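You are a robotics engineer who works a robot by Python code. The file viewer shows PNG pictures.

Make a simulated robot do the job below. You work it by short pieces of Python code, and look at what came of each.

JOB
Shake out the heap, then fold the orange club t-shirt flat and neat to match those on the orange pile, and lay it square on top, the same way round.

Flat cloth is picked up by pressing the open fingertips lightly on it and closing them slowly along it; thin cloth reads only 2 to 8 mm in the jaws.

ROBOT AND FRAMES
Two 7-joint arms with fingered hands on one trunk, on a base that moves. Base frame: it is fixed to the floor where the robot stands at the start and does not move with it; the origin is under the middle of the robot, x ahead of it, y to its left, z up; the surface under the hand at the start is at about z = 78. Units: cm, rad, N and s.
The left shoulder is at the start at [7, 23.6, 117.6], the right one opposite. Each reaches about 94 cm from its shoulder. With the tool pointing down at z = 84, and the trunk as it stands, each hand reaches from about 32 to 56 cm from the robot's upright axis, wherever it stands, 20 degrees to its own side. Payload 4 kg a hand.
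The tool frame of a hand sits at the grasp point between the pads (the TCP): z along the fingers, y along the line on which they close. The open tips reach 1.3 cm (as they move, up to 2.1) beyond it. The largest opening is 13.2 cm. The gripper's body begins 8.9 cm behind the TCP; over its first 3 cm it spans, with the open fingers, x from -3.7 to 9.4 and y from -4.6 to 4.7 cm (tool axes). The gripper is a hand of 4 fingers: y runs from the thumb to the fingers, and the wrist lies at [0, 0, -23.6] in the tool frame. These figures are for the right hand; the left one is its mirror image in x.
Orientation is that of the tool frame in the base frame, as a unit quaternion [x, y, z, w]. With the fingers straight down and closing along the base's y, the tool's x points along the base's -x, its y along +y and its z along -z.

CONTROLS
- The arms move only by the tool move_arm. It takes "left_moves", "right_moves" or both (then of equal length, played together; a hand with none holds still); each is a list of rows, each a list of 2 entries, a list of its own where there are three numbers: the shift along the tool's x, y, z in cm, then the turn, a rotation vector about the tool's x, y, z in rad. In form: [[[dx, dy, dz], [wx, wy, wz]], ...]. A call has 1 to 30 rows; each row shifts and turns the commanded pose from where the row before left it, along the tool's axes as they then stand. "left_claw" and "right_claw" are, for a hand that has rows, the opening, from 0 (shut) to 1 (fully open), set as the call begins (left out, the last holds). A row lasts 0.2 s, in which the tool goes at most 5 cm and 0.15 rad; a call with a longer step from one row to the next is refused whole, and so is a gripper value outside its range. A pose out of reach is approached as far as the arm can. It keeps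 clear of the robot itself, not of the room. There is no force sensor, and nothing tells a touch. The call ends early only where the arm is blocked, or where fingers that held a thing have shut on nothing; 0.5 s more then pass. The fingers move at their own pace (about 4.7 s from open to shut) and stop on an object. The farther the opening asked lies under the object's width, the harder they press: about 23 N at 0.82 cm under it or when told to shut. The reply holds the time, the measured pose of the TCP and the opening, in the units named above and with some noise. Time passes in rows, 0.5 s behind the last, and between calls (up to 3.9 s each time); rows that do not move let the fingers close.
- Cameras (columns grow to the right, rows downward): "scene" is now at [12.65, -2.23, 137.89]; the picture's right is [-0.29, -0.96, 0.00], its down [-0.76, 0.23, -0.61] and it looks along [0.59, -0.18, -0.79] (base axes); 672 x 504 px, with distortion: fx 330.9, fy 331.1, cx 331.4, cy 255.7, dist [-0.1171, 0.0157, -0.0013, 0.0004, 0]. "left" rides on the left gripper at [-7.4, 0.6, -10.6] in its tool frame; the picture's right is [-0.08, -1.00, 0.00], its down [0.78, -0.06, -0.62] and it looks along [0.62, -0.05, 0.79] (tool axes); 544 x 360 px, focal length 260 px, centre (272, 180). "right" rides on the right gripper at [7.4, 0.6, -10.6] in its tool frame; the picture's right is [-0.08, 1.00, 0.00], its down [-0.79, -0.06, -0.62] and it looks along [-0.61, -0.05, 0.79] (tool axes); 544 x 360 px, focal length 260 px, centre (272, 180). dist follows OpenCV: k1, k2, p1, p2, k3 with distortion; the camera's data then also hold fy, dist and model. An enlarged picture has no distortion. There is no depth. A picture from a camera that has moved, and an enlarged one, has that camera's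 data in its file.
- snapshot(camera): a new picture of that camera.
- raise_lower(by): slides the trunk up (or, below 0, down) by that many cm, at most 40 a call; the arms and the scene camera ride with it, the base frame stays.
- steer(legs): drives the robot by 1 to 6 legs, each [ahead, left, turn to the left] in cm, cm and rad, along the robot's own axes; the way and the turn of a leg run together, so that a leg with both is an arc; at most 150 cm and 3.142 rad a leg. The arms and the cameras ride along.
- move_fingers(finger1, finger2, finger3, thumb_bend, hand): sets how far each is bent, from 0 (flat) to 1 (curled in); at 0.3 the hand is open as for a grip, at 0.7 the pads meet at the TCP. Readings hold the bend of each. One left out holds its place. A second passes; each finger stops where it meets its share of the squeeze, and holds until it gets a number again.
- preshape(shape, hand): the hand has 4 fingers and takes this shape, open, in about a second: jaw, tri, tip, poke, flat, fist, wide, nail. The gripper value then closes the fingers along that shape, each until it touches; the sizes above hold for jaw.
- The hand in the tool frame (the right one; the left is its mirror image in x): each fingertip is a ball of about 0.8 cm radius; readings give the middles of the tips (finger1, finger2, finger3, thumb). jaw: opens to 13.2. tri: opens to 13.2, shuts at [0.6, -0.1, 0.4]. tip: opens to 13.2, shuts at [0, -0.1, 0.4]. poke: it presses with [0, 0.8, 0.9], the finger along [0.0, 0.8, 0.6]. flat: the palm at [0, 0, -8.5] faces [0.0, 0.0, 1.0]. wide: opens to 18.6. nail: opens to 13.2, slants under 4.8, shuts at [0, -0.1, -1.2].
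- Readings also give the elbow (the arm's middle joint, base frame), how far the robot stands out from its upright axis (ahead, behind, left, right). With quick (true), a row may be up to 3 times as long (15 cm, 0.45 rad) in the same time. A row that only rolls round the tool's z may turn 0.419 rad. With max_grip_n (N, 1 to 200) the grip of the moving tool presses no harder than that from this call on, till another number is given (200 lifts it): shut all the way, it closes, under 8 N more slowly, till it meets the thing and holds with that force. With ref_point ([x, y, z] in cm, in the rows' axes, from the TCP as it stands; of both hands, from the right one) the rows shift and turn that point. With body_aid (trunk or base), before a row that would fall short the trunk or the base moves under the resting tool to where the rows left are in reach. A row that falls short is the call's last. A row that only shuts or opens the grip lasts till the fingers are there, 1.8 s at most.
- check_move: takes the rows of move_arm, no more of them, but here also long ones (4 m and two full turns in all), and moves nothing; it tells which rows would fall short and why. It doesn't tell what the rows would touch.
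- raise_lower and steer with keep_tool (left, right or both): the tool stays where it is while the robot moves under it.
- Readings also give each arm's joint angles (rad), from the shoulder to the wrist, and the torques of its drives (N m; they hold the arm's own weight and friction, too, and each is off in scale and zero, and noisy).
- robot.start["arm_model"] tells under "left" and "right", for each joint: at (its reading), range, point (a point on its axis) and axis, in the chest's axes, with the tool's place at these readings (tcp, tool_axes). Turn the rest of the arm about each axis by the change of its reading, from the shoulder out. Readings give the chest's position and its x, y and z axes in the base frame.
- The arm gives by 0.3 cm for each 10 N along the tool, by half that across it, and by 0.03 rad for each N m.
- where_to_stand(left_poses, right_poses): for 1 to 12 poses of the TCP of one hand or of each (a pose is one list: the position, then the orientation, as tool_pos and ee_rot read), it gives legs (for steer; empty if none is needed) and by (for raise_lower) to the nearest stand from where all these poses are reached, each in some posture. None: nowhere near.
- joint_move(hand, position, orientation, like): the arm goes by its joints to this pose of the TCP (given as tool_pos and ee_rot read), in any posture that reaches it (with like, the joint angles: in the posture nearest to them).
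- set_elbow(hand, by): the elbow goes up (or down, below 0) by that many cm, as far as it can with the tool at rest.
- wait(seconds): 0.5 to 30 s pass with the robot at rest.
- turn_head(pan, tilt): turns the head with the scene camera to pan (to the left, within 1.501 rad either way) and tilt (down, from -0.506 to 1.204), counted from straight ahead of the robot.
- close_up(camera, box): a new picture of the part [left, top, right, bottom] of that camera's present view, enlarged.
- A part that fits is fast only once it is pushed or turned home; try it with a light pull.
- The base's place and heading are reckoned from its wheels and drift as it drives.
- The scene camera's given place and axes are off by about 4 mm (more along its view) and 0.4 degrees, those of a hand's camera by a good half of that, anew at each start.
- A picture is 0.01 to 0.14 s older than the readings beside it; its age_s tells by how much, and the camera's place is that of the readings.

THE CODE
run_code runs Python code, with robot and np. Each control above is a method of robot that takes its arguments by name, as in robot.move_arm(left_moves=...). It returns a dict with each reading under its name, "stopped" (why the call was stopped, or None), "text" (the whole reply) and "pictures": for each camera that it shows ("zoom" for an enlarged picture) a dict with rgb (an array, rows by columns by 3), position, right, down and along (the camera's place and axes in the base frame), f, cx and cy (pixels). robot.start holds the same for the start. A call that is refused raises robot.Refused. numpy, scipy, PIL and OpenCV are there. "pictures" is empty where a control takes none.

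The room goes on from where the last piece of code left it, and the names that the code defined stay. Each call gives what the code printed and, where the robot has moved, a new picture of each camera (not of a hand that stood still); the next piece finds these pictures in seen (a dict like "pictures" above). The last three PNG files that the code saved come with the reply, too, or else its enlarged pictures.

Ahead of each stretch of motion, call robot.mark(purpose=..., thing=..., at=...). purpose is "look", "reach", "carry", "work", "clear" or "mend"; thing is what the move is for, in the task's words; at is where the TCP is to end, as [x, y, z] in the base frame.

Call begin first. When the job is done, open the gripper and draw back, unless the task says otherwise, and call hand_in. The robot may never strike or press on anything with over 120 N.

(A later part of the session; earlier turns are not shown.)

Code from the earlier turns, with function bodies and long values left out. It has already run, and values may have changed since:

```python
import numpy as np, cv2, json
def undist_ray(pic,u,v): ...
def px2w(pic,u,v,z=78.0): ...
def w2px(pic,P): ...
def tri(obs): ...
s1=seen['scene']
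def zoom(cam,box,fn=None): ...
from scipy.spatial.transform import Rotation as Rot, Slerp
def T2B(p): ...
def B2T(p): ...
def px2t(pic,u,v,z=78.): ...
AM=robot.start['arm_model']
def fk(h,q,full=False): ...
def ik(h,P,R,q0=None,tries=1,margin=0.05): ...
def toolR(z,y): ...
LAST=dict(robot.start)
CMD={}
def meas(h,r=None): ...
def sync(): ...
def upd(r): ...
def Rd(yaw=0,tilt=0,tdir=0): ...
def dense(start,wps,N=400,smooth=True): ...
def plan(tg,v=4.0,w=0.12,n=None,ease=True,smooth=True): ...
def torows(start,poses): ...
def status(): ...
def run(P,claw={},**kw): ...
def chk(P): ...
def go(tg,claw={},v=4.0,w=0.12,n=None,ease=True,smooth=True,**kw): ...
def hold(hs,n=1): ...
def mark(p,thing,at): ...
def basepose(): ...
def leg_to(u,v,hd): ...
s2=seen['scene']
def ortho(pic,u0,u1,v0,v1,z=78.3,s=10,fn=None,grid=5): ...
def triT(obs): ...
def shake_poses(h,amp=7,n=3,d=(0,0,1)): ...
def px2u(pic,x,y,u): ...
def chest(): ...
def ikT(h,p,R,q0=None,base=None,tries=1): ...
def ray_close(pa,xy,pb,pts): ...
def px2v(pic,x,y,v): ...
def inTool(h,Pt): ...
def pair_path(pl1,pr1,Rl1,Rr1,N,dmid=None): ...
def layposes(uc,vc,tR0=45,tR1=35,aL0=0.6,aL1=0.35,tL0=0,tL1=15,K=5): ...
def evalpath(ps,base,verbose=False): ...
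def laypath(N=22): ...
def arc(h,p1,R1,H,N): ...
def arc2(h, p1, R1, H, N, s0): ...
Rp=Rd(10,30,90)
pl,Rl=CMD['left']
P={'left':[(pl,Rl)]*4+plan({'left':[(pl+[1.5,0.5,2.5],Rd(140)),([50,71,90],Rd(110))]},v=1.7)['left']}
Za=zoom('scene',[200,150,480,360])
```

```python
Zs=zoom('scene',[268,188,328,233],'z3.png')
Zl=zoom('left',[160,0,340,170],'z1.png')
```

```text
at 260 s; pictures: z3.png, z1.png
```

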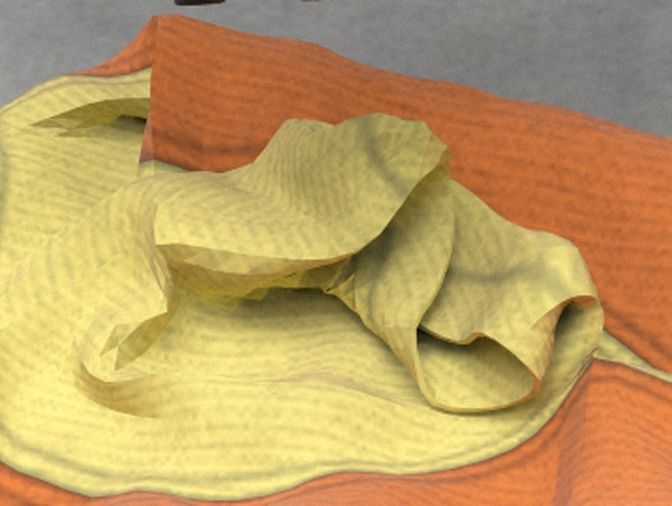

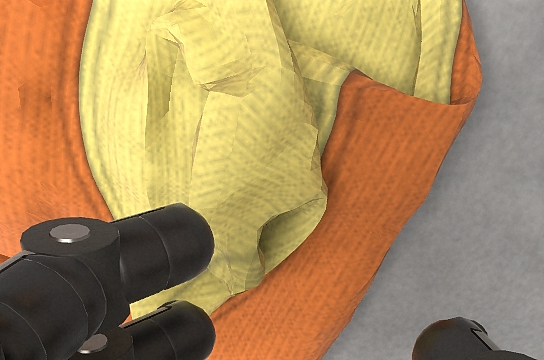

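```python
for a,b in [((447,152),(245,293)),((428,124),(262,280)),((425,122),(258,250)),((290,120),(325,200)),((290,120),(283,215)),((157,240),(207,88)),((372,160),(255,262))]:
    print(a,b,triT([(Zs,*a),(Zl,*b)]))
for z in (80,80.5,81,81.5): print(z,'armpit',px2t(Zs,595,358,z),'lower corner',px2t(Zs,590,298,z))
```

```text
(447, 152) (245, 293) (array([48.33, 67.83, 83.03]), array([0.17, 0.17]))
(428, 124) (262, 280) (array([48.79, 68.48, 83.07]), array([0.03, 0.03]))
(425, 122) (258, 250) (array([48.62, 68.93, 82.77]), array([0.47, 0.47]))
(290, 120) (325, 200) (array([49.71, 71.68, 81.65]), array([0.21, 0.21]))
(290, 120) (283, 215) (array([48.44, 71.11, 83.01]), array([0.22, 0.22]))
(157, 240) (207, 88) (array([45.17, 73.19, 82.11]), array([0.1, 0.1]))
(372, 160) (255, 262) (array([48.11, 69.19, 82.83]), array([0.36, 0.36]))
80 armpit [46.2  64.39 80.  ] lower corner [47.74 64.93 80.  ]
80.5 armpit [45.77 64.26 80.5 ] lower corner [47.3  64.79 80.5 ]
81 armpit [45.35 64.13 81.  ] lower corner [46.86 64.65 81.  ]
81.5 armpit [44.92 64.   81.5 ] lower corner [46.43 64.52 81.5 ]
at 260 s; pictures: none, as the robot has not moved
```

```python
pr,Rr=CMD['right']
mark('mend','near side fold of the orange t-shirt',[41.5,59.8,80.5])
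P=plan({'right':[(pr+[0,1,4],Rd(80)),([42.5,52,86.5],Rd(40,18,90)),([44,61.3,84],Rp),([44,61.3,81.3],Rp)]},v=2.6,w=0.13)
CM=dict(CMD); CMD['right']=P['right'][-1]
P2=plan({'right':[([41.5,59.8,81.1],Rp),([41.3,59.7,80.4],Rp)]},v=0.9); CMD.update(CM)
P={'right':P['right']+P2['right']}
print(len(P['right']),chk(P)); run(P,claw={'right':0.04}); status()
Za=zoom('scene',[200,150,480,360])
ortho(Za,25,62,25,88,z=79.6,s=12,fn='z2.png')
Zs=zoom('scene',[255,180,345,250],'z3.png')
Zl=zoom('left',[160,0,340,170],'z1.png')
```

```text
22 every row is in reach
right fingertips at the last pose, as now bent (base frame): [[68.3, 32.3, 81.0], [70.4, 33.0, 81.2], [72.6, 33.8, 81.4], [72.3, 28.9, 78.8]]
left T [49.89 70.98 89.97] err [-0.11 -0.02 -0.03] ang 0.006 grip 4.62 q [2.018, 0.412, -2.251, 1.319, -1.19, 0.51, -0.353]
right T [41.26 59.67 80.42] err [-0.04 -0.03  0.02] ang 0.002 grip 0.44 q [1.475, 0.239, -1.676, 1.449, -0.942, 0.105, 1.04]
t 265.0 chest [-13.25  47.96 115.81] stopped None
at 265 s; pictures: scene, right, z2.png, z3.png, z1.png
```

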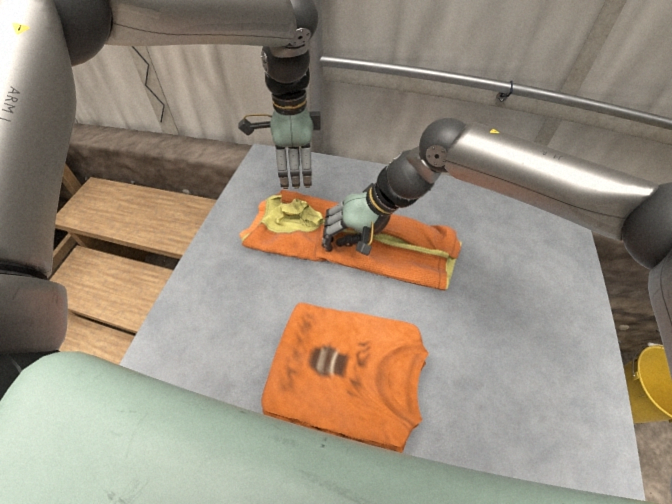

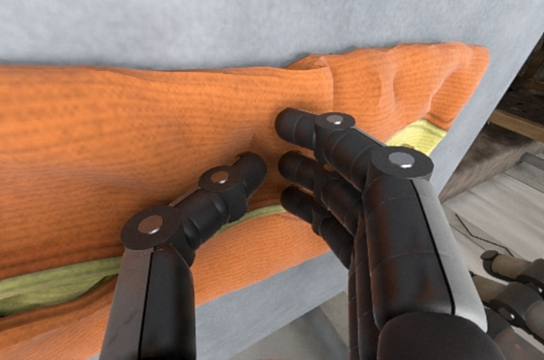

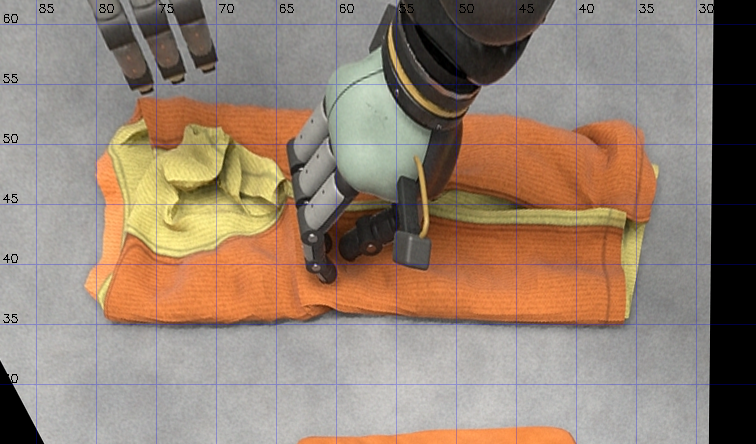

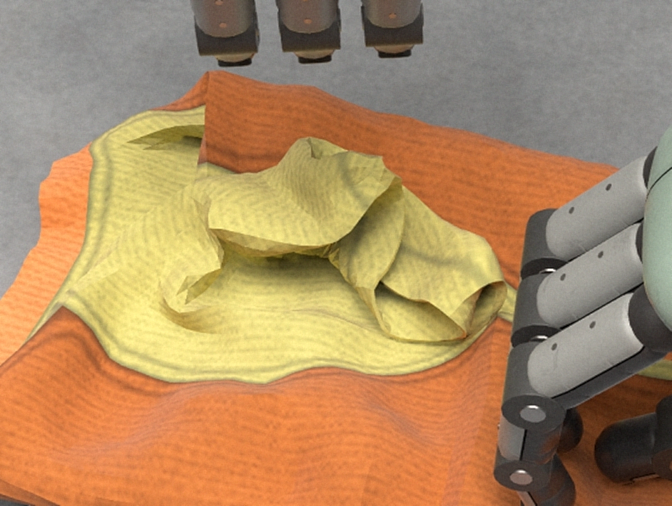

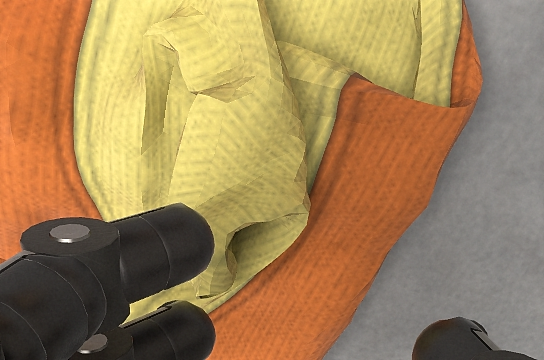

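```python
for a,b in [((401,182),(200,297)),((383,157),(232,290)),((308,138),(305,212)),((308,138),(250,222)),((350,190),(215,262))]:
    print(a,b,triT([(Zs,*a),(Zl,*b)]))
pg=np.array([47.5,68.7,83.3]); Rg=Rd(90)
mark('mend','near sleeve of the orange t-shirt',pg)
P=plan({'left':[(pg+[0.3,0.3,3.2],Rg),(pg,Rg)]},v=1.4)
print(len(P['left']),chk(P)); run(P,claw={'left':0.18}); status()
Zl=zoom('left',[200,70,360,230],'z1.png')
```

```text
(401, 182) (200, 297) (array([46.96, 67.28, 83.49]), array([0.09, 0.09]))
(383, 157) (232, 290) (array([47.84, 68.08, 83.54]), array([0.14, 0.14]))
(308, 138) (305, 212) (array([49.25, 71.13, 82.18]), array([0.07, 0.07]))
(308, 138) (250, 222) (array([47.67, 70.57, 83.74]), array([0.05, 0.05]))
(350, 190) (215, 262) (array([46.87, 68.72, 83.04]), array([0.31, 0.31]))
8 every row is in reach
left fingertips at the last pose, as now bent (base frame): [[71.8, 42.6, 82.8], [72.3, 40.3, 82.8], [72.9, 38.1, 82.8], [78.6, 41.7, 83.0]]
left T [47.36 68.63 83.35] err [-0.14 -0.07  0.05] ang 0.005 grip 2.31 q [1.894, 0.445, -2.175, 1.424, -1.157, 0.351, -0.606]
right T [41.26 59.66 80.43] err [-0.04 -0.04  0.03] ang 0.002 grip 0.51 q [1.497, 0.239, -1.702, 1.456, -0.922, 0.12, 1.059]
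t 267.2 chest [-13.27  47.94 115.56] stopped None
at 267 s; pictures: scene, left, z1.png
```

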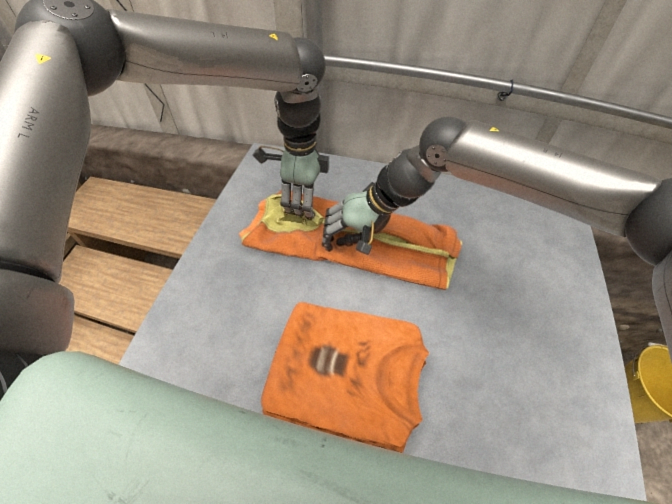

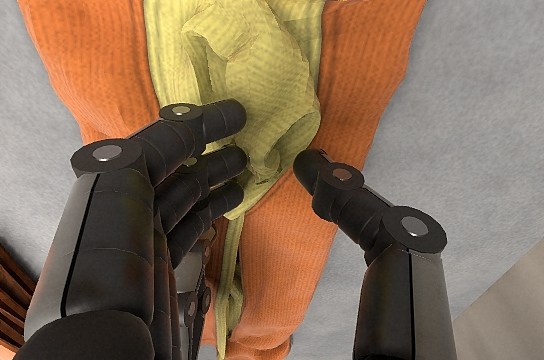

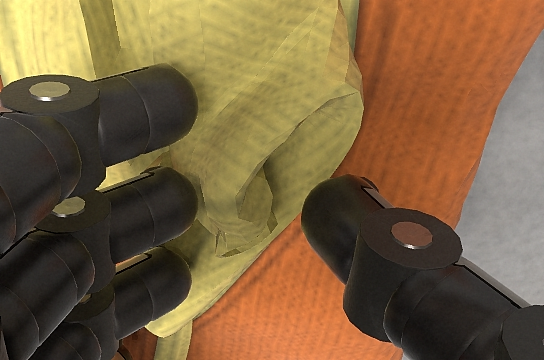

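```python
p,R=CMD['left']; pr,Rr=CMD['right']
run({'left':[(p+[0,-0.2,0.35],R)]*9,'right':[(pr+[0,0,-0.25],Rr)]*9},claw={'left':0.0},max_grip_n=12); print(LAST['left_fingertips']); status()
mark('mend','near sleeve of the orange t-shirt',[52.8,72,82])
P=plan({'left':[([50,70,84.3],Rd(112)),([52.3,71.8,83.3],Rd(135)),([53,72.2,82.2],Rd(145))]},v=1.0,w=0.1)
print(len(P['left']),chk(P)); run(P); status(); print(LAST['left_fingertips'])
Zs=zoom('scene',[245,165,355,255],'z3.png')
Zl=zoom('left',[130,0,400,230],'z1.png')
```

```text
[[-2.31, -0.45, 0.24], [0.03, 1.37, 0.75], [2.27, -0.55, 0.15], [0.04, -0.32, 0.43]]
left T [47.35 68.48 83.62] err [-0.15 -0.02 -0.03] ang 0.005 grip 0.0 q [1.897, 0.443, -2.171, 1.426, -1.161, 0.354, -0.604]
right T [41.3  59.66 80.21] err [-0.   -0.04  0.06] ang 0.002 grip 0.41 q [1.494, 0.237, -1.705, 1.45, -0.92, 0.12, 1.054]
t 269.3 chest [-13.27  47.95 115.57] stopped None
12 every row is in reach
left fingertips at the last pose, as now bent (base frame): [[78.0, 46.9, 81.9], [79.4, 44.3, 81.4], [82.3, 45.3, 82.0], [80.1, 45.9, 81.8]]
left T [52.94 72.15 82.17] err [-0.06 -0.05 -0.03] ang 0.005 grip 0.0 q [1.747, 0.389, -2.059, 1.047, -1.278, 0.342, 0.059]
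right T [41.3  59.65 80.19] err [ 0.   -0.05  0.04] ang 0.002 grip 0.48 q [1.492, 0.237, -1.705, 1.45, -0.92, 0.12, 1.054]
t 272.1 chest [-13.26  47.94 115.56] stopped None
[[-2.31, -0.45, 0.24], [-0.03, 1.53, 0.77], [2.27, -0.55, 0.15], [0.02, -0.08, 0.3]]
at 272 s; pictures: scene, left, z3.png, z1.png
```

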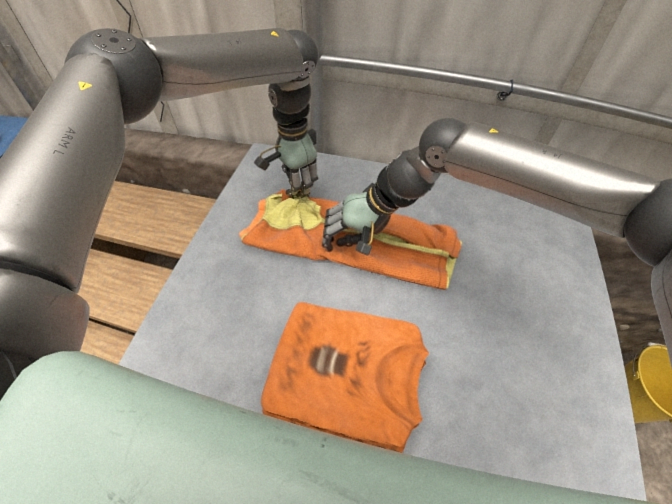

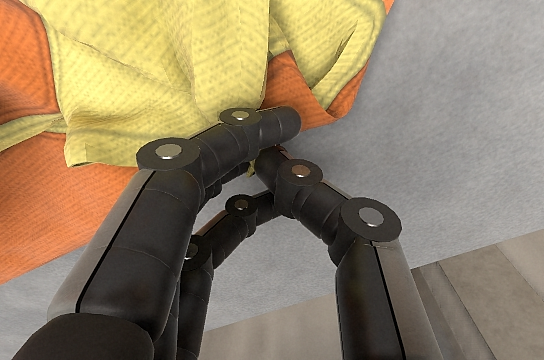

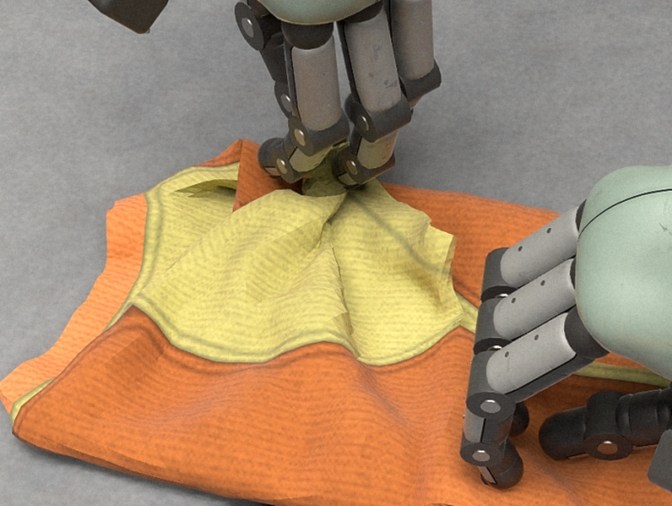

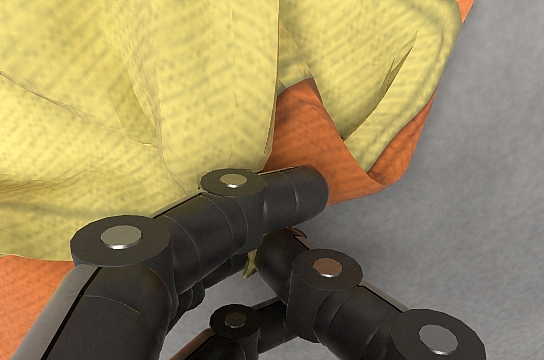

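```python
pl,Rl=CMD['left']; pr,Rr=CMD['right']
go({'left':[(pl+[-1.4,-0.2,0],Rl)]},n=2,ease=False); pl,Rl=CMD['left']
mark('clear','near sleeve of the orange t-shirt',[52,76,90])
P=plan({'left':[(pl+[0.5,0.5,3],Rl),([52,76,90],Rd(110))],'right':[(pr+[0,0,3],Rr),([38,58,88],Rr)]},v=1.8)
P={h:[CMD[h]]*5+P[h] for h in P}
run(P,claw={'left':0.27},max_grip_n=200); status()
Za=zoom('scene',[200,150,480,360])
ortho(Za,25,62,25,88,z=79.6,s=12,fn='z2.png')
Zs=zoom('scene',[235,175,345,265],'z3.png')
```

```text
left T [51.94 76.03 90.03] err [-0.06  0.03  0.03] ang 0.002 grip 3.6 q [1.95, 0.452, -2.187, 1.141, -1.306, 0.487, -0.576]
right T [37.96 57.96 87.99] err [-0.04 -0.04 -0.01] ang 0.002 grip 0.54 q [1.588, 0.34, -1.595, 1.679, -1.035, 0.12, 1.201]
t 277.0 chest [-13.27  47.96 115.58] stopped None
at 277 s; pictures: scene, right, left, z2.png, z3.png
```

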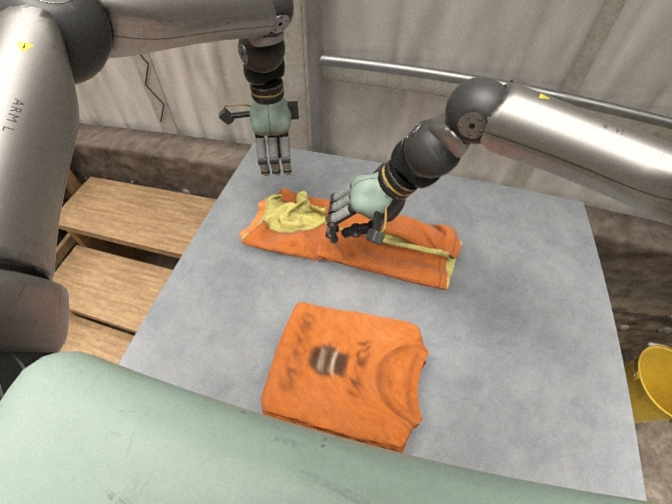

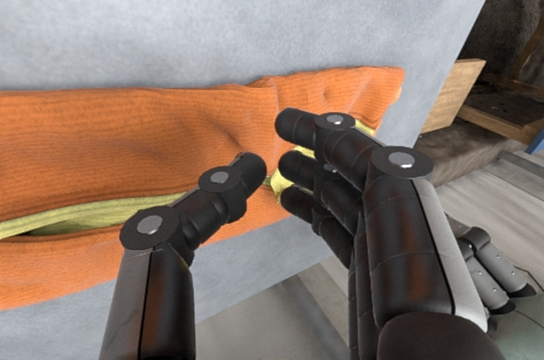

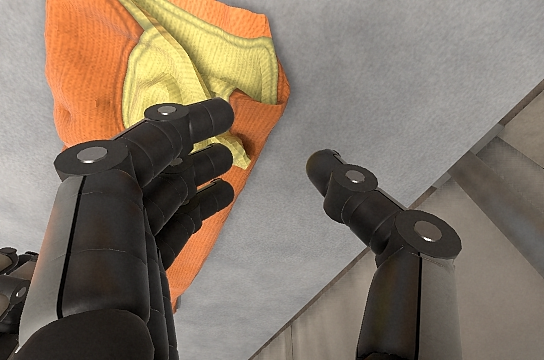

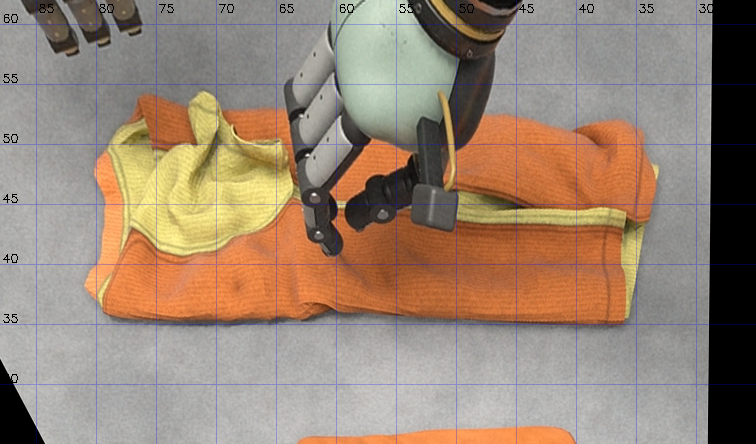

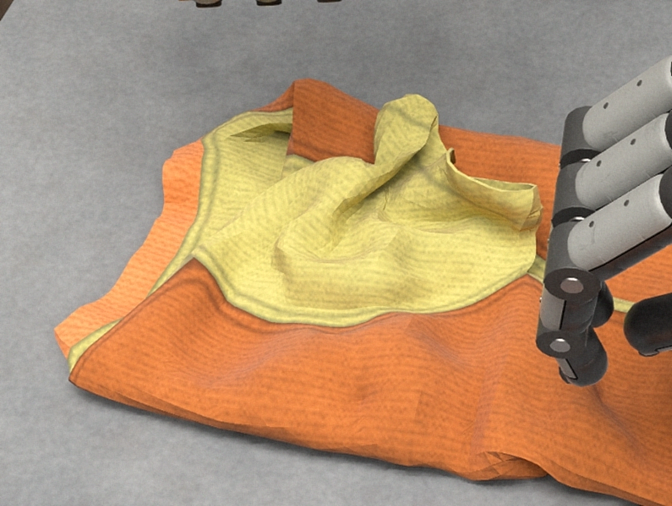

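```python
def halfposes(tR=6,tL=0,tE=15):
    out=[]
    for v,z,t in [(78.5,80,0),(70,92,5),(57,97,10),(44,92,tE),(35.5,82.5,tE)]:
        Rr_=Rot.from_rotvec(np.radians(t)*np.array([1,0,0])).as_matrix()@Rd(0,tR,0)
        Rl_=Rot.from_rotvec(np.radians(-t*0.5)*np.array([1,0,0])).as_matrix()@Rd(0,tL,0)
        vl=57+(v-57)*0.9
        out.append(((np.array([51.3,vl,z]),Rl_),(np.array([37.2,v,z]),Rr_)))
    return out
for base in [(-4,52,0,115.5),(-4,56,0,115.5),(-4,54,10,115.5),(0,54,0,115.5),(0,54,0,122),(-8,54,0,115.5),(-2,50,10,118)]:
    print(base,*evalpath(halfposes(),base))
```

```text
(-4, 52, 0, 115.5) [0. 0. 0. 0. 0.] [4.9 0.  0.  0.  0. ]
(-4, 56, 0, 115.5) [0. 0. 0. 0. 0.] [2.2 0.  0.  0.  0. ]
(-4, 54, 10, 115.5) [0.  0.  0.  0.  3.5] [0.  0.  0.  0.3 0. ]
(0, 54, 0, 115.5) [0. 0. 0. 0. 0.] [3.8 0.  0.  0.  0. ]
(0, 54, 0, 122) [0. 0. 0. 0. 0.] [3.7 0.  0.  0.  0. ]
(-8, 54, 0, 115.5) [0.  0.  0.  0.  0.6] [3.6 0.  0.  0.  0. ]
(-2, 50, 10, 118) [0.  0.  0.  0.  0.5] [1.9 0.  0.  0.7 0. ]
at 277 s; pictures: none, as the robot has not moved
```

```python
def key(base,tR=4):
    ps=[('right',[37.2,78.8,80],Rd(0,tR,20)),('left',[51.3,75.7,80],Rd(0)),('right',[37.2,35.5,82.5],Rd(0,8,45)),('left',[51,37,82.5],Rd(0))]
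    return [round(float(ikT(h,p,R,q0=AM[h]['at'],base=base)[0]),1) for h,p,R in ps]
for base in [(-4,58,0,115.5),(-2,58,0,115.5),(-4,59,0,112),(0,57,3,115.5),(-2,55,8,115.5),(0,54,10,115.5),(2,54,8,115.5),(-4,54,12,115.5),(-6,56,10,115.5),(-8,56,15,115.5),(-4,58,0,124)]:
    print(base,key(base))
# steps at the left of the table, from two earlier views
print(triT([(s1,200,400),(s2,168,428)]),triT([(s1,195,442),(s2,161,463)]))
```

```text
(-4, 58, 0, 115.5) [0.5, 0.0, 0.0, 4.0]
(-2, 58, 0, 115.5) [0.5, 0.0, 0.0, 3.3]
(-4, 59, 0, 112) [0.0, 0.0, 0.0, 4.5]
(0, 57, 3, 115.5) [0.0, 0.0, 0.3, 3.5]
(-2, 55, 8, 115.5) [0.0, 0.0, 0.3, 5.2]
(0, 54, 10, 115.5) [0.0, 0.0, 2.4, 4.9]
(2, 54, 8, 115.5) [0.1, 0.0, 3.3, 3.5]
(-4, 54, 12, 115.5) [0.0, 0.0, 0.0, 7.2]
(-6, 56, 10, 115.5) [0.0, 0.0, 0.0, 8.1]
(-8, 56, 15, 115.5) [0.0, 0.0, 0.0, 11.3]
(-4, 58, 0, 124) [0.6, 0.0, 0.0, 4.4]
(array([12.6 , 92.4 , 13.06]), array([2.42, 2.42])) (array([  2.06, 100.4 ,  -7.62]), array([0.65, 0.65]))
at 277 s; pictures: none, as the robot has not moved
```

```python
def ev(base,ps):
    out=[]
    for h,p,R in ps:
        e,q=ikT(h,p,R,q0=AM[h]['at'],base=base); out.append((round(float(e),1),round(float(q[1]),2),round(float(q[3]),2)))
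    return out
A=[('right',[38.3,37.5,80],Rd(0,10,75)),('left',[49.5,36.5,80],Rd(0,10,100))]
B=[('right',[38,78,80.3],Rd(0,10,-75)),('left',[50.8,76.5,80.3],Rd(0,10,-100))]
Cc=[('right',[8,41.5,86.5],Rd(0,8,60)),('left',[20.8,42.5,86.5],Rd(0,8,120)),('right',[8,62,110],Rd(0,10,60)),('left',[20.8,62,110],Rd(0,5,120))]
for b in [(-6,43,0,115.5),(-6,45,0,115.5),(-8,42,0,115.5),(-6,42,10,115.5)]: print('A',b,ev(b,A))
for b in [(-6,57,10,115.5),(-6,57,15,115.5),(-6,55,20,115.5),(-8,55,25,115.5),(-8,52,30,115.5)]: print('B',b,ev(b,B))
for b in [(-26,48,0,115.5),(-30,48,0,115.5),(-30,46,0,124),(-30,44,15,124)]: print('C',b,ev(b,Cc))
```

```text
A (-6, 43, 0, 115.5) [(0.0, 0.41, 2.06), (0.0, -0.35, 0.98)]
A (-6, 45, 0, 115.5) [(0.0, 0.47, 2.08), (0.7, -0.35, 0.84)]
A (-8, 42, 0, 115.5) [(0.0, 0.38, 1.98), (0.0, -0.35, 0.8)]
A (-6, 42, 10, 115.5) [(0.0, 0.6, 2.19), (3.5, -0.35, 0.94)]
B (-6, 57, 10, 115.5) [(0.7, -0.35, 1.17), (0.0, 0.28, 1.41)]
B (-6, 57, 15, 115.5) [(0.0, -0.32, 1.33), (0.0, 0.12, 1.32)]
B (-6, 55, 20, 115.5) [(0.0, -0.26, 1.34), (0.0, 0.01, 1.21)]
B (-8, 55, 25, 115.5) [(0.0, -0.14, 1.39), (0.0, -0.19, 0.87)]
B (-8, 52, 30, 115.5) [(0.0, -0.1, 1.36), (0.0, -0.32, 0.74)]
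C (-26, 48, 0, 115.5) [(0.0, 0.41, 2.45), (0.0, -0.16, 1.54), (0.0, 0.01, 1.84), (0.0, 0.34, 1.79)]
C (-30, 48, 0, 115.5) [(0.0, 0.43, 2.33), (0.0, -0.21, 1.38), (0.0, -0.0, 1.74), (0.0, 0.25, 1.63)]
C (-30, 46, 0, 124) [(0.0, 0.32, 2.21), (0.0, -0.19, 1.37), (0.0, -0.08, 1.79), (0.0, 0.37, 1.78)]
C (-30, 44, 15, 124) [(0.0, 0.53, 2.38), (1.4, -0.35, 1.03), (0.0, 0.12, 1.94), (0.0, 0.04, 1.53)]
at 277 s; pictures: none, as the robot has not moved
```

```python
mark('reach','hem of the orange t-shirt',[38.3,37.5,80])
lg=leg_to(-6,41,0); print(lg)
r=upd(robot.steer(legs=[lg])); print(r['stopped'],basepose()); sync()
RrH=Rd(0,10,65); RlH=Rd(0,10,100)
P=plan({'left':[([52,55,90],Rd(50,5,100)),([49.3,37,87],RlH)],'right':[([39,43,88],Rd(5,20,80)),([37.8,38,87],RrH)]},v=3.5,w=0.14)
print(len(P['left']),chk(P))
```

```text
[7.87961565836497, -6.745660023495395, -0.0013431849967201759]
None (np.float64(-5.7887562869775655), np.float64(40.67783795446825), np.float64(-0.037632727608805344))
16 left hand would fall short: row 15 (row 15: the arm would meet the other arm; short by 0.9 cm and 0.035 rad; the last pose is in reach with the trunk moved by 15.0 cm; with body_aid the robot looks for a place from which the rows are in reach)
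left fingertips at the last pose, as now bent (base frame): [[85.9, 13.5, 86.8], [83.6, 13.1, 86.9], [81.4, 12.6, 87.0], [84.8, 7.9, 86.2]]
right fingertips at the last pose, as now bent (base frame): [[70.3, 9.6, 86.5], [72.5, 10.1, 86.7], [74.8, 10.5, 86.8], [73.0, 7.9, 86.5]]
at 279 s; pictures: scene, right, left
```

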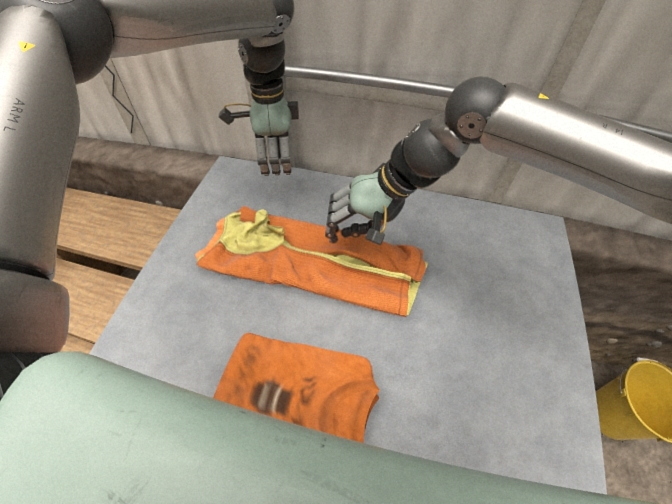

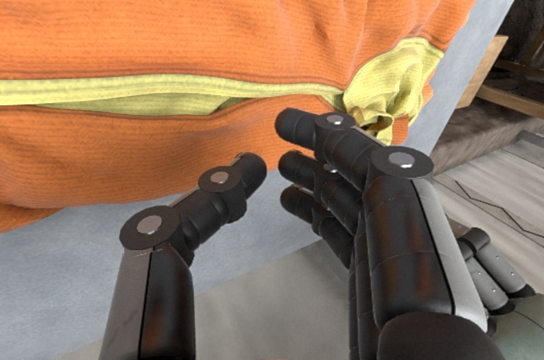

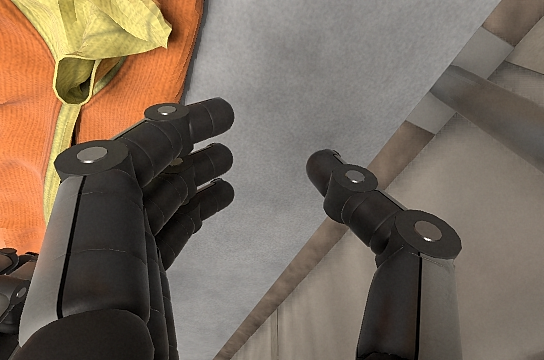

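```python
Za=zoom('scene',[185,185,445,330])
ortho(Za,25,62,25,88,z=79.5,s=12,fn='z2.png')
Zs=zoom('scene',[360,230,445,325],'z3.png')
def RR2(tu,tv,yaw=0):
    return toolR([np.tan(np.radians(tu)),np.tan(np.radians(tv)),-1],Rot.from_euler('z',yaw,degrees=True).apply([0,1,0]))
def test(tg):
    a={}
    for h in tg: a[h+'_moves']=torows(CMD[h],[(np.array(p,float),R) for p,R in tg[h]])
    t=robot.check_move(**a)['text']; return t.split('\nleft fingertips')[0].split('\nright fingertips')[0]
for (ur,tr,yr),(ul,tl,yl) in [((37.5,10,0),(49.8,0,0)),((37.5,15,0),(49.8,0,0)),((37.5,10,0),(49.8,-5,0)),((37.5,20,0),(49.8,0,0)),((37.5,12,-15),(49.8,0,15)),((37.5,12,15),(49.8,0,-15))]:
    Rr_=RR2(tr,10,yr); Rl_=RR2(tl,10,yl)
    print(ur,tr,yr,ul,tl,yl,test({'left':[([52,55,90],Rd(50,5,100)),([ul,36.5,87],Rl_),([ul,36.5,80],Rl_)],'right':[([38,43,88],Rd(5,20,60)),([ur,37.7,87],Rr_),([ur,37.7,80],Rr_)]}))
```

```text
37.5 10 0 49.8 0 0 every row is in reach
37.5 15 0 49.8 0 0 every row is in reach
37.5 10 0 49.8 -5 0 every row is in reach
37.5 20 0 49.8 0 0 every row is in reach
37.5 12 -15 49.8 0 15 every row is in reach
37.5 12 15 49.8 0 -15 every row is in reach
at 279 s; pictures: scene, z2.png, z3.png
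```

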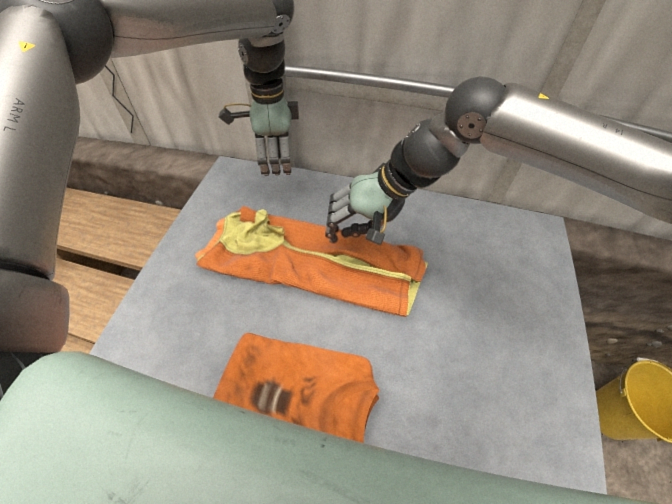

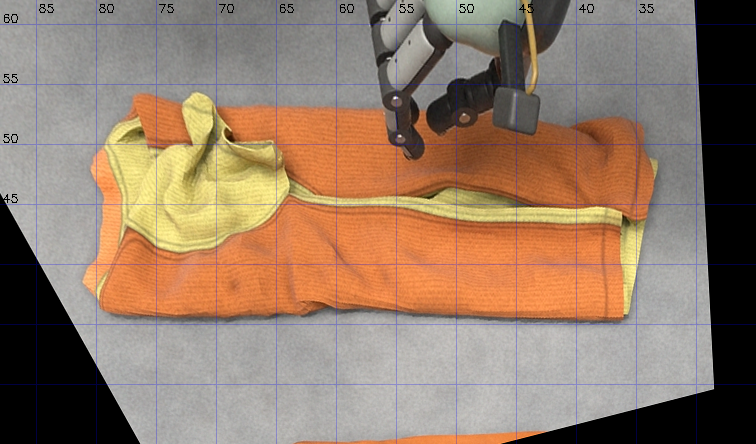

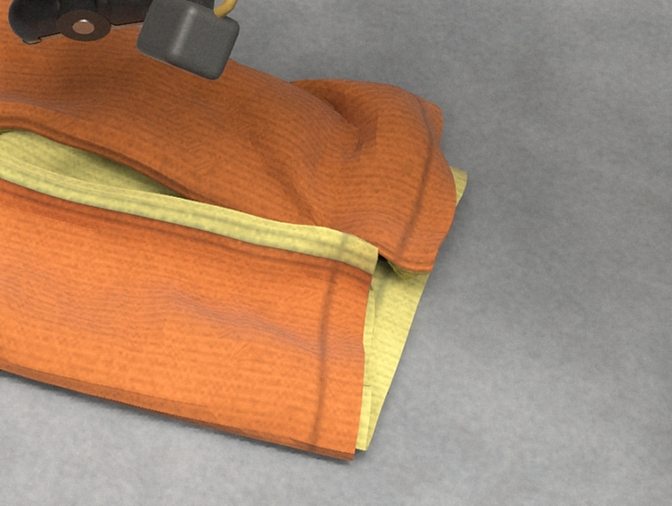

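```python
RrH=RR2(15,7); RlH=RR2(-2,7)
pR=np.array([37.5,36.9,79.8]); pL=np.array([48.3,34.8,80.1])
tg={'left':[([53,53,90],Rd(45,5,100)),(pL+[0,0.3,6],RlH),(pL,RlH)],'right':[([38,43,88],Rd(3,20,45)),(pR+[0,0,6],RrH),(pR,RrH)]}
print(test(tg))
P=plan({h:tg[h][:2] for h in tg},v=3.5,w=0.14)
t=chk(P); print(len(P['left']),t)
if t.startswith('every'):
    run(P,claw={'left':0.265,'right':0.265}); status()
```

```text
every row is in reach
16 every row is in reach
left fingertips at the last pose, as now bent (base frame): [[85.3, 11.4, 85.8], [83.1, 11.0, 85.9], [80.8, 10.5, 86.0], [84.2, 5.8, 85.5]]
right fingertips at the last pose, as now bent (base frame): [[70.4, 8.5, 84.8], [72.5, 9.0, 85.4], [74.7, 9.4, 86.0], [73.1, 6.7, 85.4]]
left T [48.38 35.06 86.1 ] err [ 0.08 -0.04  0.  ] ang 0.005 grip 3.54 q [1.97, -0.239, -2.178, 1.232, -1.162, 0.606, -1.709]
right T [37.55 36.9  85.81] err [ 0.05 -0.    0.01] ang 0.008 grip 3.43 q [1.826, 0.419, -1.819, 2.248, -1.257, -0.194, 1.792]
t 283.1 chest [ -5.42  41.03 115.6 ] stopped None
at 283 s; pictures: scene, right, left
```

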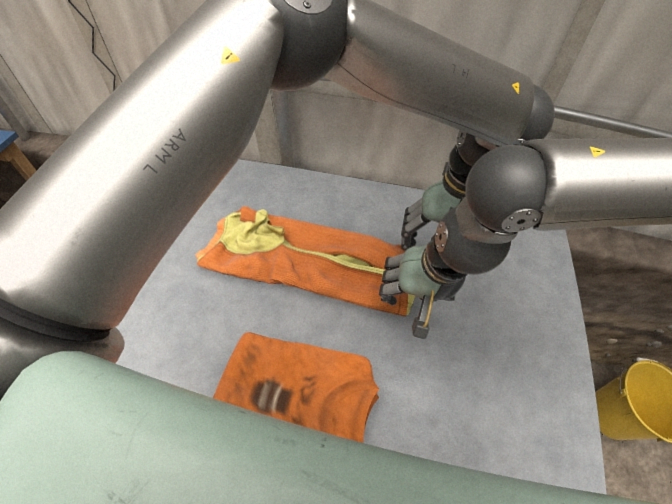

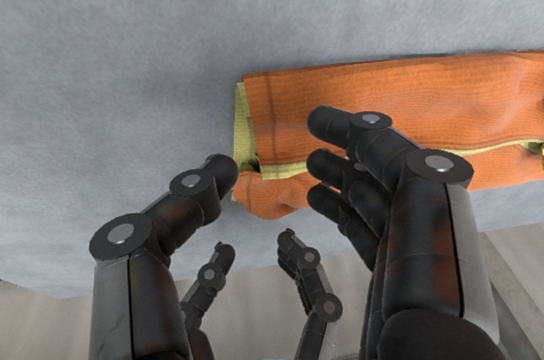

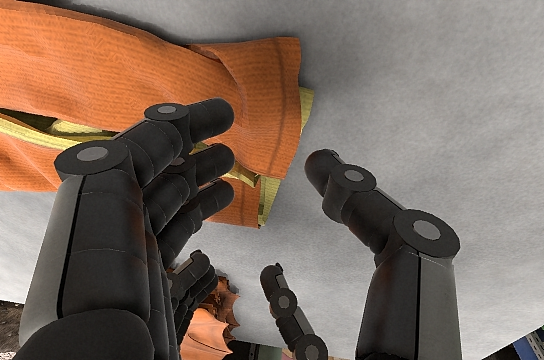

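```python
rr=seen['right']; ll=seen['left']
print('near: back hem',px2t(rr,237,85,78.5),px2t(rr,233,140,78.5),'flap',px2t(rr,243,74,79),px2t(rr,254,140,79.5))
print('far: back hem',px2t(ll,314,91,78.8),px2t(ll,300,138,78.8),'loop',px2t(ll,299,38,80),'flap',px2t(ll,301,120,80))
print(triT([(ll,314,91),(Zs,467,172)]),triT([(ll,299,38),(Zs,441,103)]),triT([(rr,243,74),(Zs,354,459)]))
P=plan({'left':[(pL,RlH)],'right':[(pR+[0,0.2,0],RrH)]},v=1.7)
run(P); status(); print(LAST['left_fingertips'],LAST['right_fingertips'])
```

```text
near: back hem [37.58 35.53 78.5 ] [42.43 34.49 78.5 ] flap [36.56 36.03 79.  ] [41.76 36.17 79.5 ]
far: back hem [49.65 33.18 78.8 ] [45.94 33.59 78.8 ] loop [52.94 34.62 80.  ] flap [48.02 33.78 80.  ]
(array([49.52, 33.09, 78.45]), array([0.07, 0.07])) (array([52.65, 34.5 , 78.57]), array([0.15, 0.15])) (array([34.35, 36.2 , 82.24]), array([0.31, 0.31]))
left T [48.39 34.8  80.19] err [0.09 0.   0.09] ang 0.004 grip 3.54 q [1.831, -0.255, -2.185, 1.168, -1.161, 0.499, -1.728]
right T [37.48 37.05 79.83] err [-0.02 -0.05  0.03] ang 0.005 grip 3.5 q [1.717, 0.387, -1.918, 2.19, -1.185, -0.34, 1.738]
t 284.8 chest [ -5.47  41.   115.48] stopped None
[[-2.25, 2.47, 0.47], [0.0, 2.49, 0.52], [2.28, 2.62, 0.47], [-0.04, -2.7, 0.26]] [[2.29, 2.6, 0.45], [0.03, 2.5, 0.51], [-2.25, 2.59, 0.56], [-0.04, -2.67, 0.32]]
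at 285 s; pictures: scene, right, left
```

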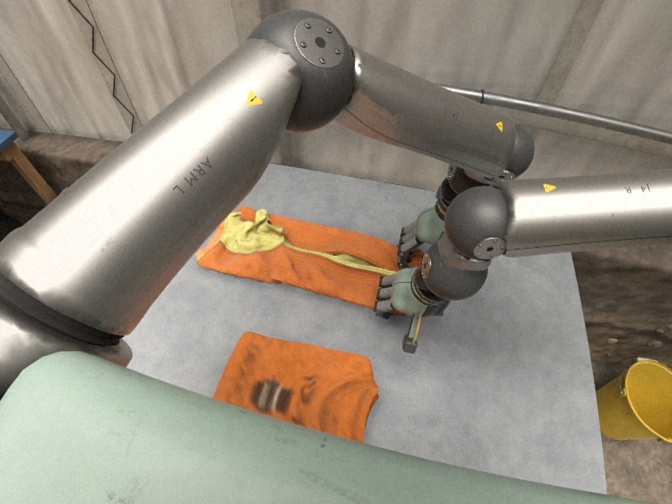

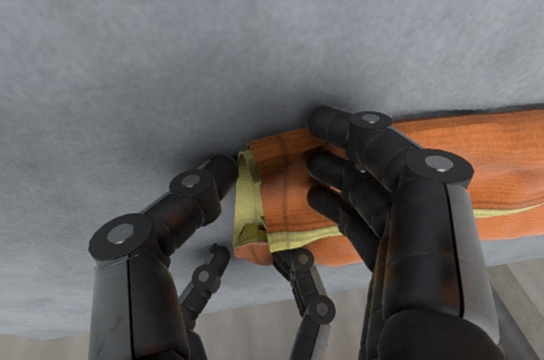

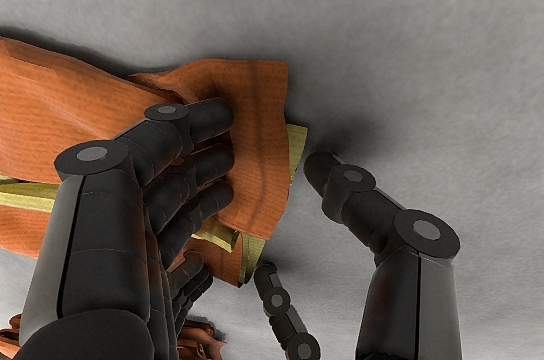

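```python
pl,Rl=CMD['left']; pr,Rr=CMD['right']
P={'left':[(pl+[0.2,0,0.6],Rl),(pl+[0.5,0,0.4],Rl),(pl+[0.5,0,-0.05],Rl)],'right':[(pr+[0.3,0,0.8],Rr),(pr+[0.7,0,0.5],Rr),(pr+[0.7,0,-0.15],Rr)]}
t=chk(P); print(t)
assert t.startswith('every')
run(P); status()
pl,Rl=CMD['left']; pr,Rr=CMD['right']
N=9
P={'left':[(pl+Rl[:,1]*0.8*min(1,(i+1)/5),Rl) for i in range(N)],'right':[(pr+Rr[:,1]*0.8*min(1,(i+1)/5),Rr) for i in range(N)]}
run(P,claw={'left':0.0,'right':0.0},max_grip_n=12); status(); print(LAST['left_fingertips'],LAST['right_fingertips'])
mark('work','hem of the orange t-shirt',[38,76,82.5])
pl,Rl=CMD['left']; pr,Rr=CMD['right']
go({'left':[(pl+[0,1.5,5],Rl)],'right':[(pr+[0,1.2,5.3],Rr)]},v=1.6); status(); print(LAST['left_fingertips'],LAST['right_fingertips'])
```

```text
every row is in reach
left fingertips at the last pose, as now bent (base frame): [[85.9, 11.3, 79.8], [83.7, 10.8, 79.8], [81.4, 10.4, 79.9], [84.8, 5.8, 79.4]]
right fingertips at the last pose, as now bent (base frame): [[70.6, 10.2, 78.8], [72.8, 10.6, 79.4], [75.0, 11.2, 80.0], [74.1, 5.6, 79.0]]
left T [48.86 34.72 80.18] err [ 0.06 -0.08  0.13] ang 0.005 grip 3.64 q [1.827, -0.265, -2.196, 1.138, -1.161, 0.513, -1.742]
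right T [38.23 37.02 79.81] err [ 0.03 -0.08  0.16] ang 0.005 grip 3.54 q [1.714, 0.393, -1.915, 2.168, -1.183, -0.332, 1.712]
t 286.1 chest [ -5.48  40.98 115.48] stopped None
left T [48.86 35.7  80.32] err [0.06 0.11 0.17] ang 0.005 grip 0.0 q [1.833, -0.241, -2.194, 1.168, -1.159, 0.503, -1.742]
right T [38.11 38.12 80.04] err [-0.06  0.23  0.3 ] ang 0.007 grip 0.0 q [1.712, 0.368, -1.902, 2.154, -1.185, -0.321, 1.73]
t 288.4 chest [ -5.5   41.08 115.49] stopped None
[[-2.29, -0.1, 0.41], [0.0, 0.88, 0.66], [2.24, -0.16, 0.42], [-0.06, -0.93, 0.32]] [[2.31, 0.58, 0.52], [-0.05, 0.56, 0.66], [-2.37, 0.11, 0.49], [-0.04, -1.25, 0.53]]
left T [48.87 37.08 85.18] err [ 0.06 -0.01  0.03] ang 0.005 grip 0.0 q [1.934, -0.176, -2.142, 1.258, -1.204, 0.536, -1.749]
right T [38.13 39.03 85.04] err [-0.04 -0.06 -0.  ] ang 0.002 grip 0.0 q [1.801, 0.351, -1.812, 2.183, -1.264, -0.201, 1.798]
t 290.2 chest [ -5.39  41.02 115.49] stopped None
[[-2.31, -0.41, 0.29], [-0.04, 1.03, 0.81], [2.29, -0.49, 0.35], [0.04, -0.85, 0.32]] [[2.25, 0.06, 0.36], [-0.02, 0.79, 0.7], [-2.35, -0.24, 0.4], [0.02, -1.03, 0.41]]
at 290 s; pictures: scene, right, left
```

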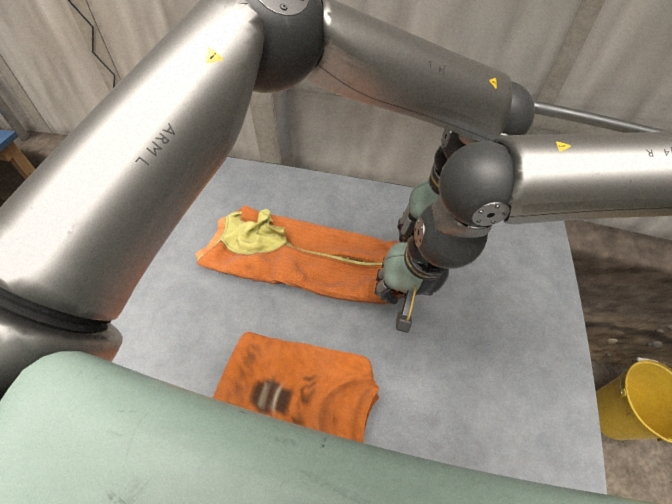

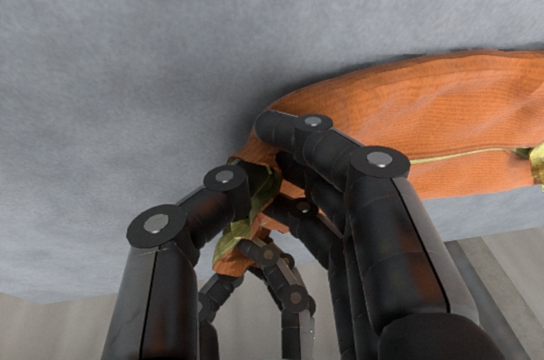

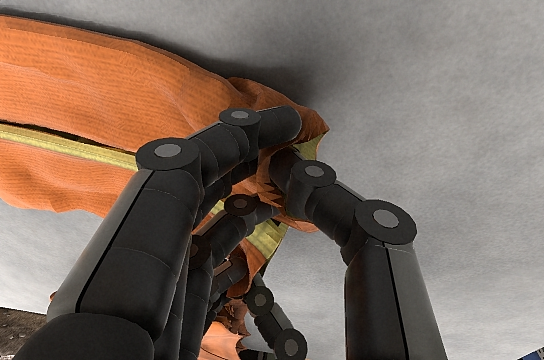

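```python
Zr=zoom('right',[170,70,370,290],'z1.png')
Zl=zoom('left',[180,70,380,310],'z2.png')
Zs=zoom('scene',[330,200,450,320],'z3.png')
```

```text
at 290 s; pictures: z1.png, z2.png, z3.png
```

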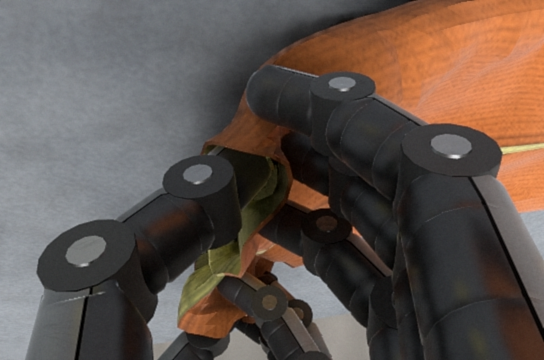

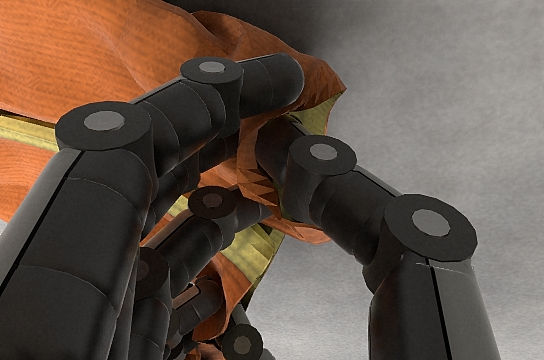

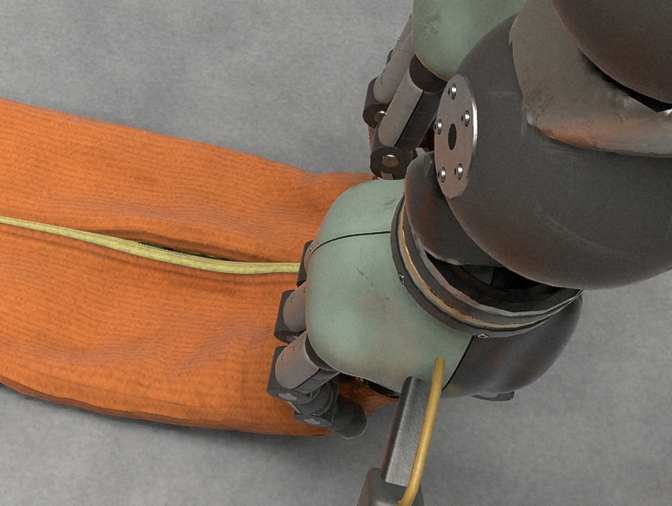

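```python
ap=[('right',[38.3,60,96.5],RR2(15,8)),('left',[49.1,58.7,96.5],RR2(-2,-3))]
en=[('right',[38.5,76.7,83.3],RR2(13,-8)),('left',[49.3,75.6,83.3],RR2(-4,-8))]
gr=[('right',[37.8,78,80.3],RR2(10,-8)),('left',[50.8,76.5,80.3],RR2(0,-8))]
for b in [(-5.8,40.7,0,115.5),(-6,48,10,115.5),(-6,55,20,115.5),(-6,56,17,115.5),(-8,56,17,115.5)]: print(b,ev(b,ap),ev(b,en),ev(b,gr))
P=plan({'left':[([48.9,41.5,91],RR2(-2,4)),([49,49.5,95.5],RR2(-2,0)),ap[1][1:]],'right':[([38.2,43.2,90.8],RR2(15,7)),([38.2,51,95.3],RR2(15,8)),ap[0][1:]]},v=2.6)
print(len(P['left']),chk(P))
```

```text
(-5.8, 40.7, 0, 115.5) [(0.0, -0.24, 1.64), (0.0, 0.47, 1.69)] [(14.4, -0.35, 1.27), (0.0, 0.81, 1.53)] [(15.3, -0.35, 1.23), (0.0, 0.85, 1.51)]
(-6, 48, 10, 115.5) [(0.0, 0.14, 2.02), (0.0, 0.08, 1.42)] [(5.0, -0.35, 1.23), (0.0, 0.42, 1.42)] [(5.8, -0.35, 1.17), (0.0, 0.45, 1.4)]
(-6, 55, 20, 115.5) [(0.0, 0.51, 2.35), (0.0, -0.35, 1.07)] [(0.0, -0.23, 1.54), (0.0, -0.01, 1.26)] [(0.0, -0.26, 1.45), (0.0, 0.01, 1.25)]
(-6, 56, 17, 115.5) [(0.0, 0.48, 2.33), (0.0, -0.29, 1.13)] [(0.0, -0.26, 1.53), (0.0, 0.06, 1.32)] [(0.0, -0.3, 1.44), (0.0, 0.08, 1.31)]
(-8, 56, 17, 115.5) [(0.0, 0.5, 2.28), (0.1, -0.35, 1.0)] [(0.0, -0.25, 1.48), (0.0, 0.0, 1.22)] [(0.0, -0.29, 1.39), (0.0, 0.03, 1.21)]
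12 every row is in reach
left fingertips at the last pose, as now bent (base frame): [[81.6, 31.8, 96.1], [79.0, 32.6, 95.6], [77.1, 30.6, 96.3], [79.4, 30.9, 96.1]]
right fingertips at the last pose, as now bent (base frame): [[66.3, 30.2, 95.5], [68.3, 31.4, 95.9], [70.7, 30.8, 96.6], [68.7, 29.6, 96.0]]
at 290 s; pictures: scene
```

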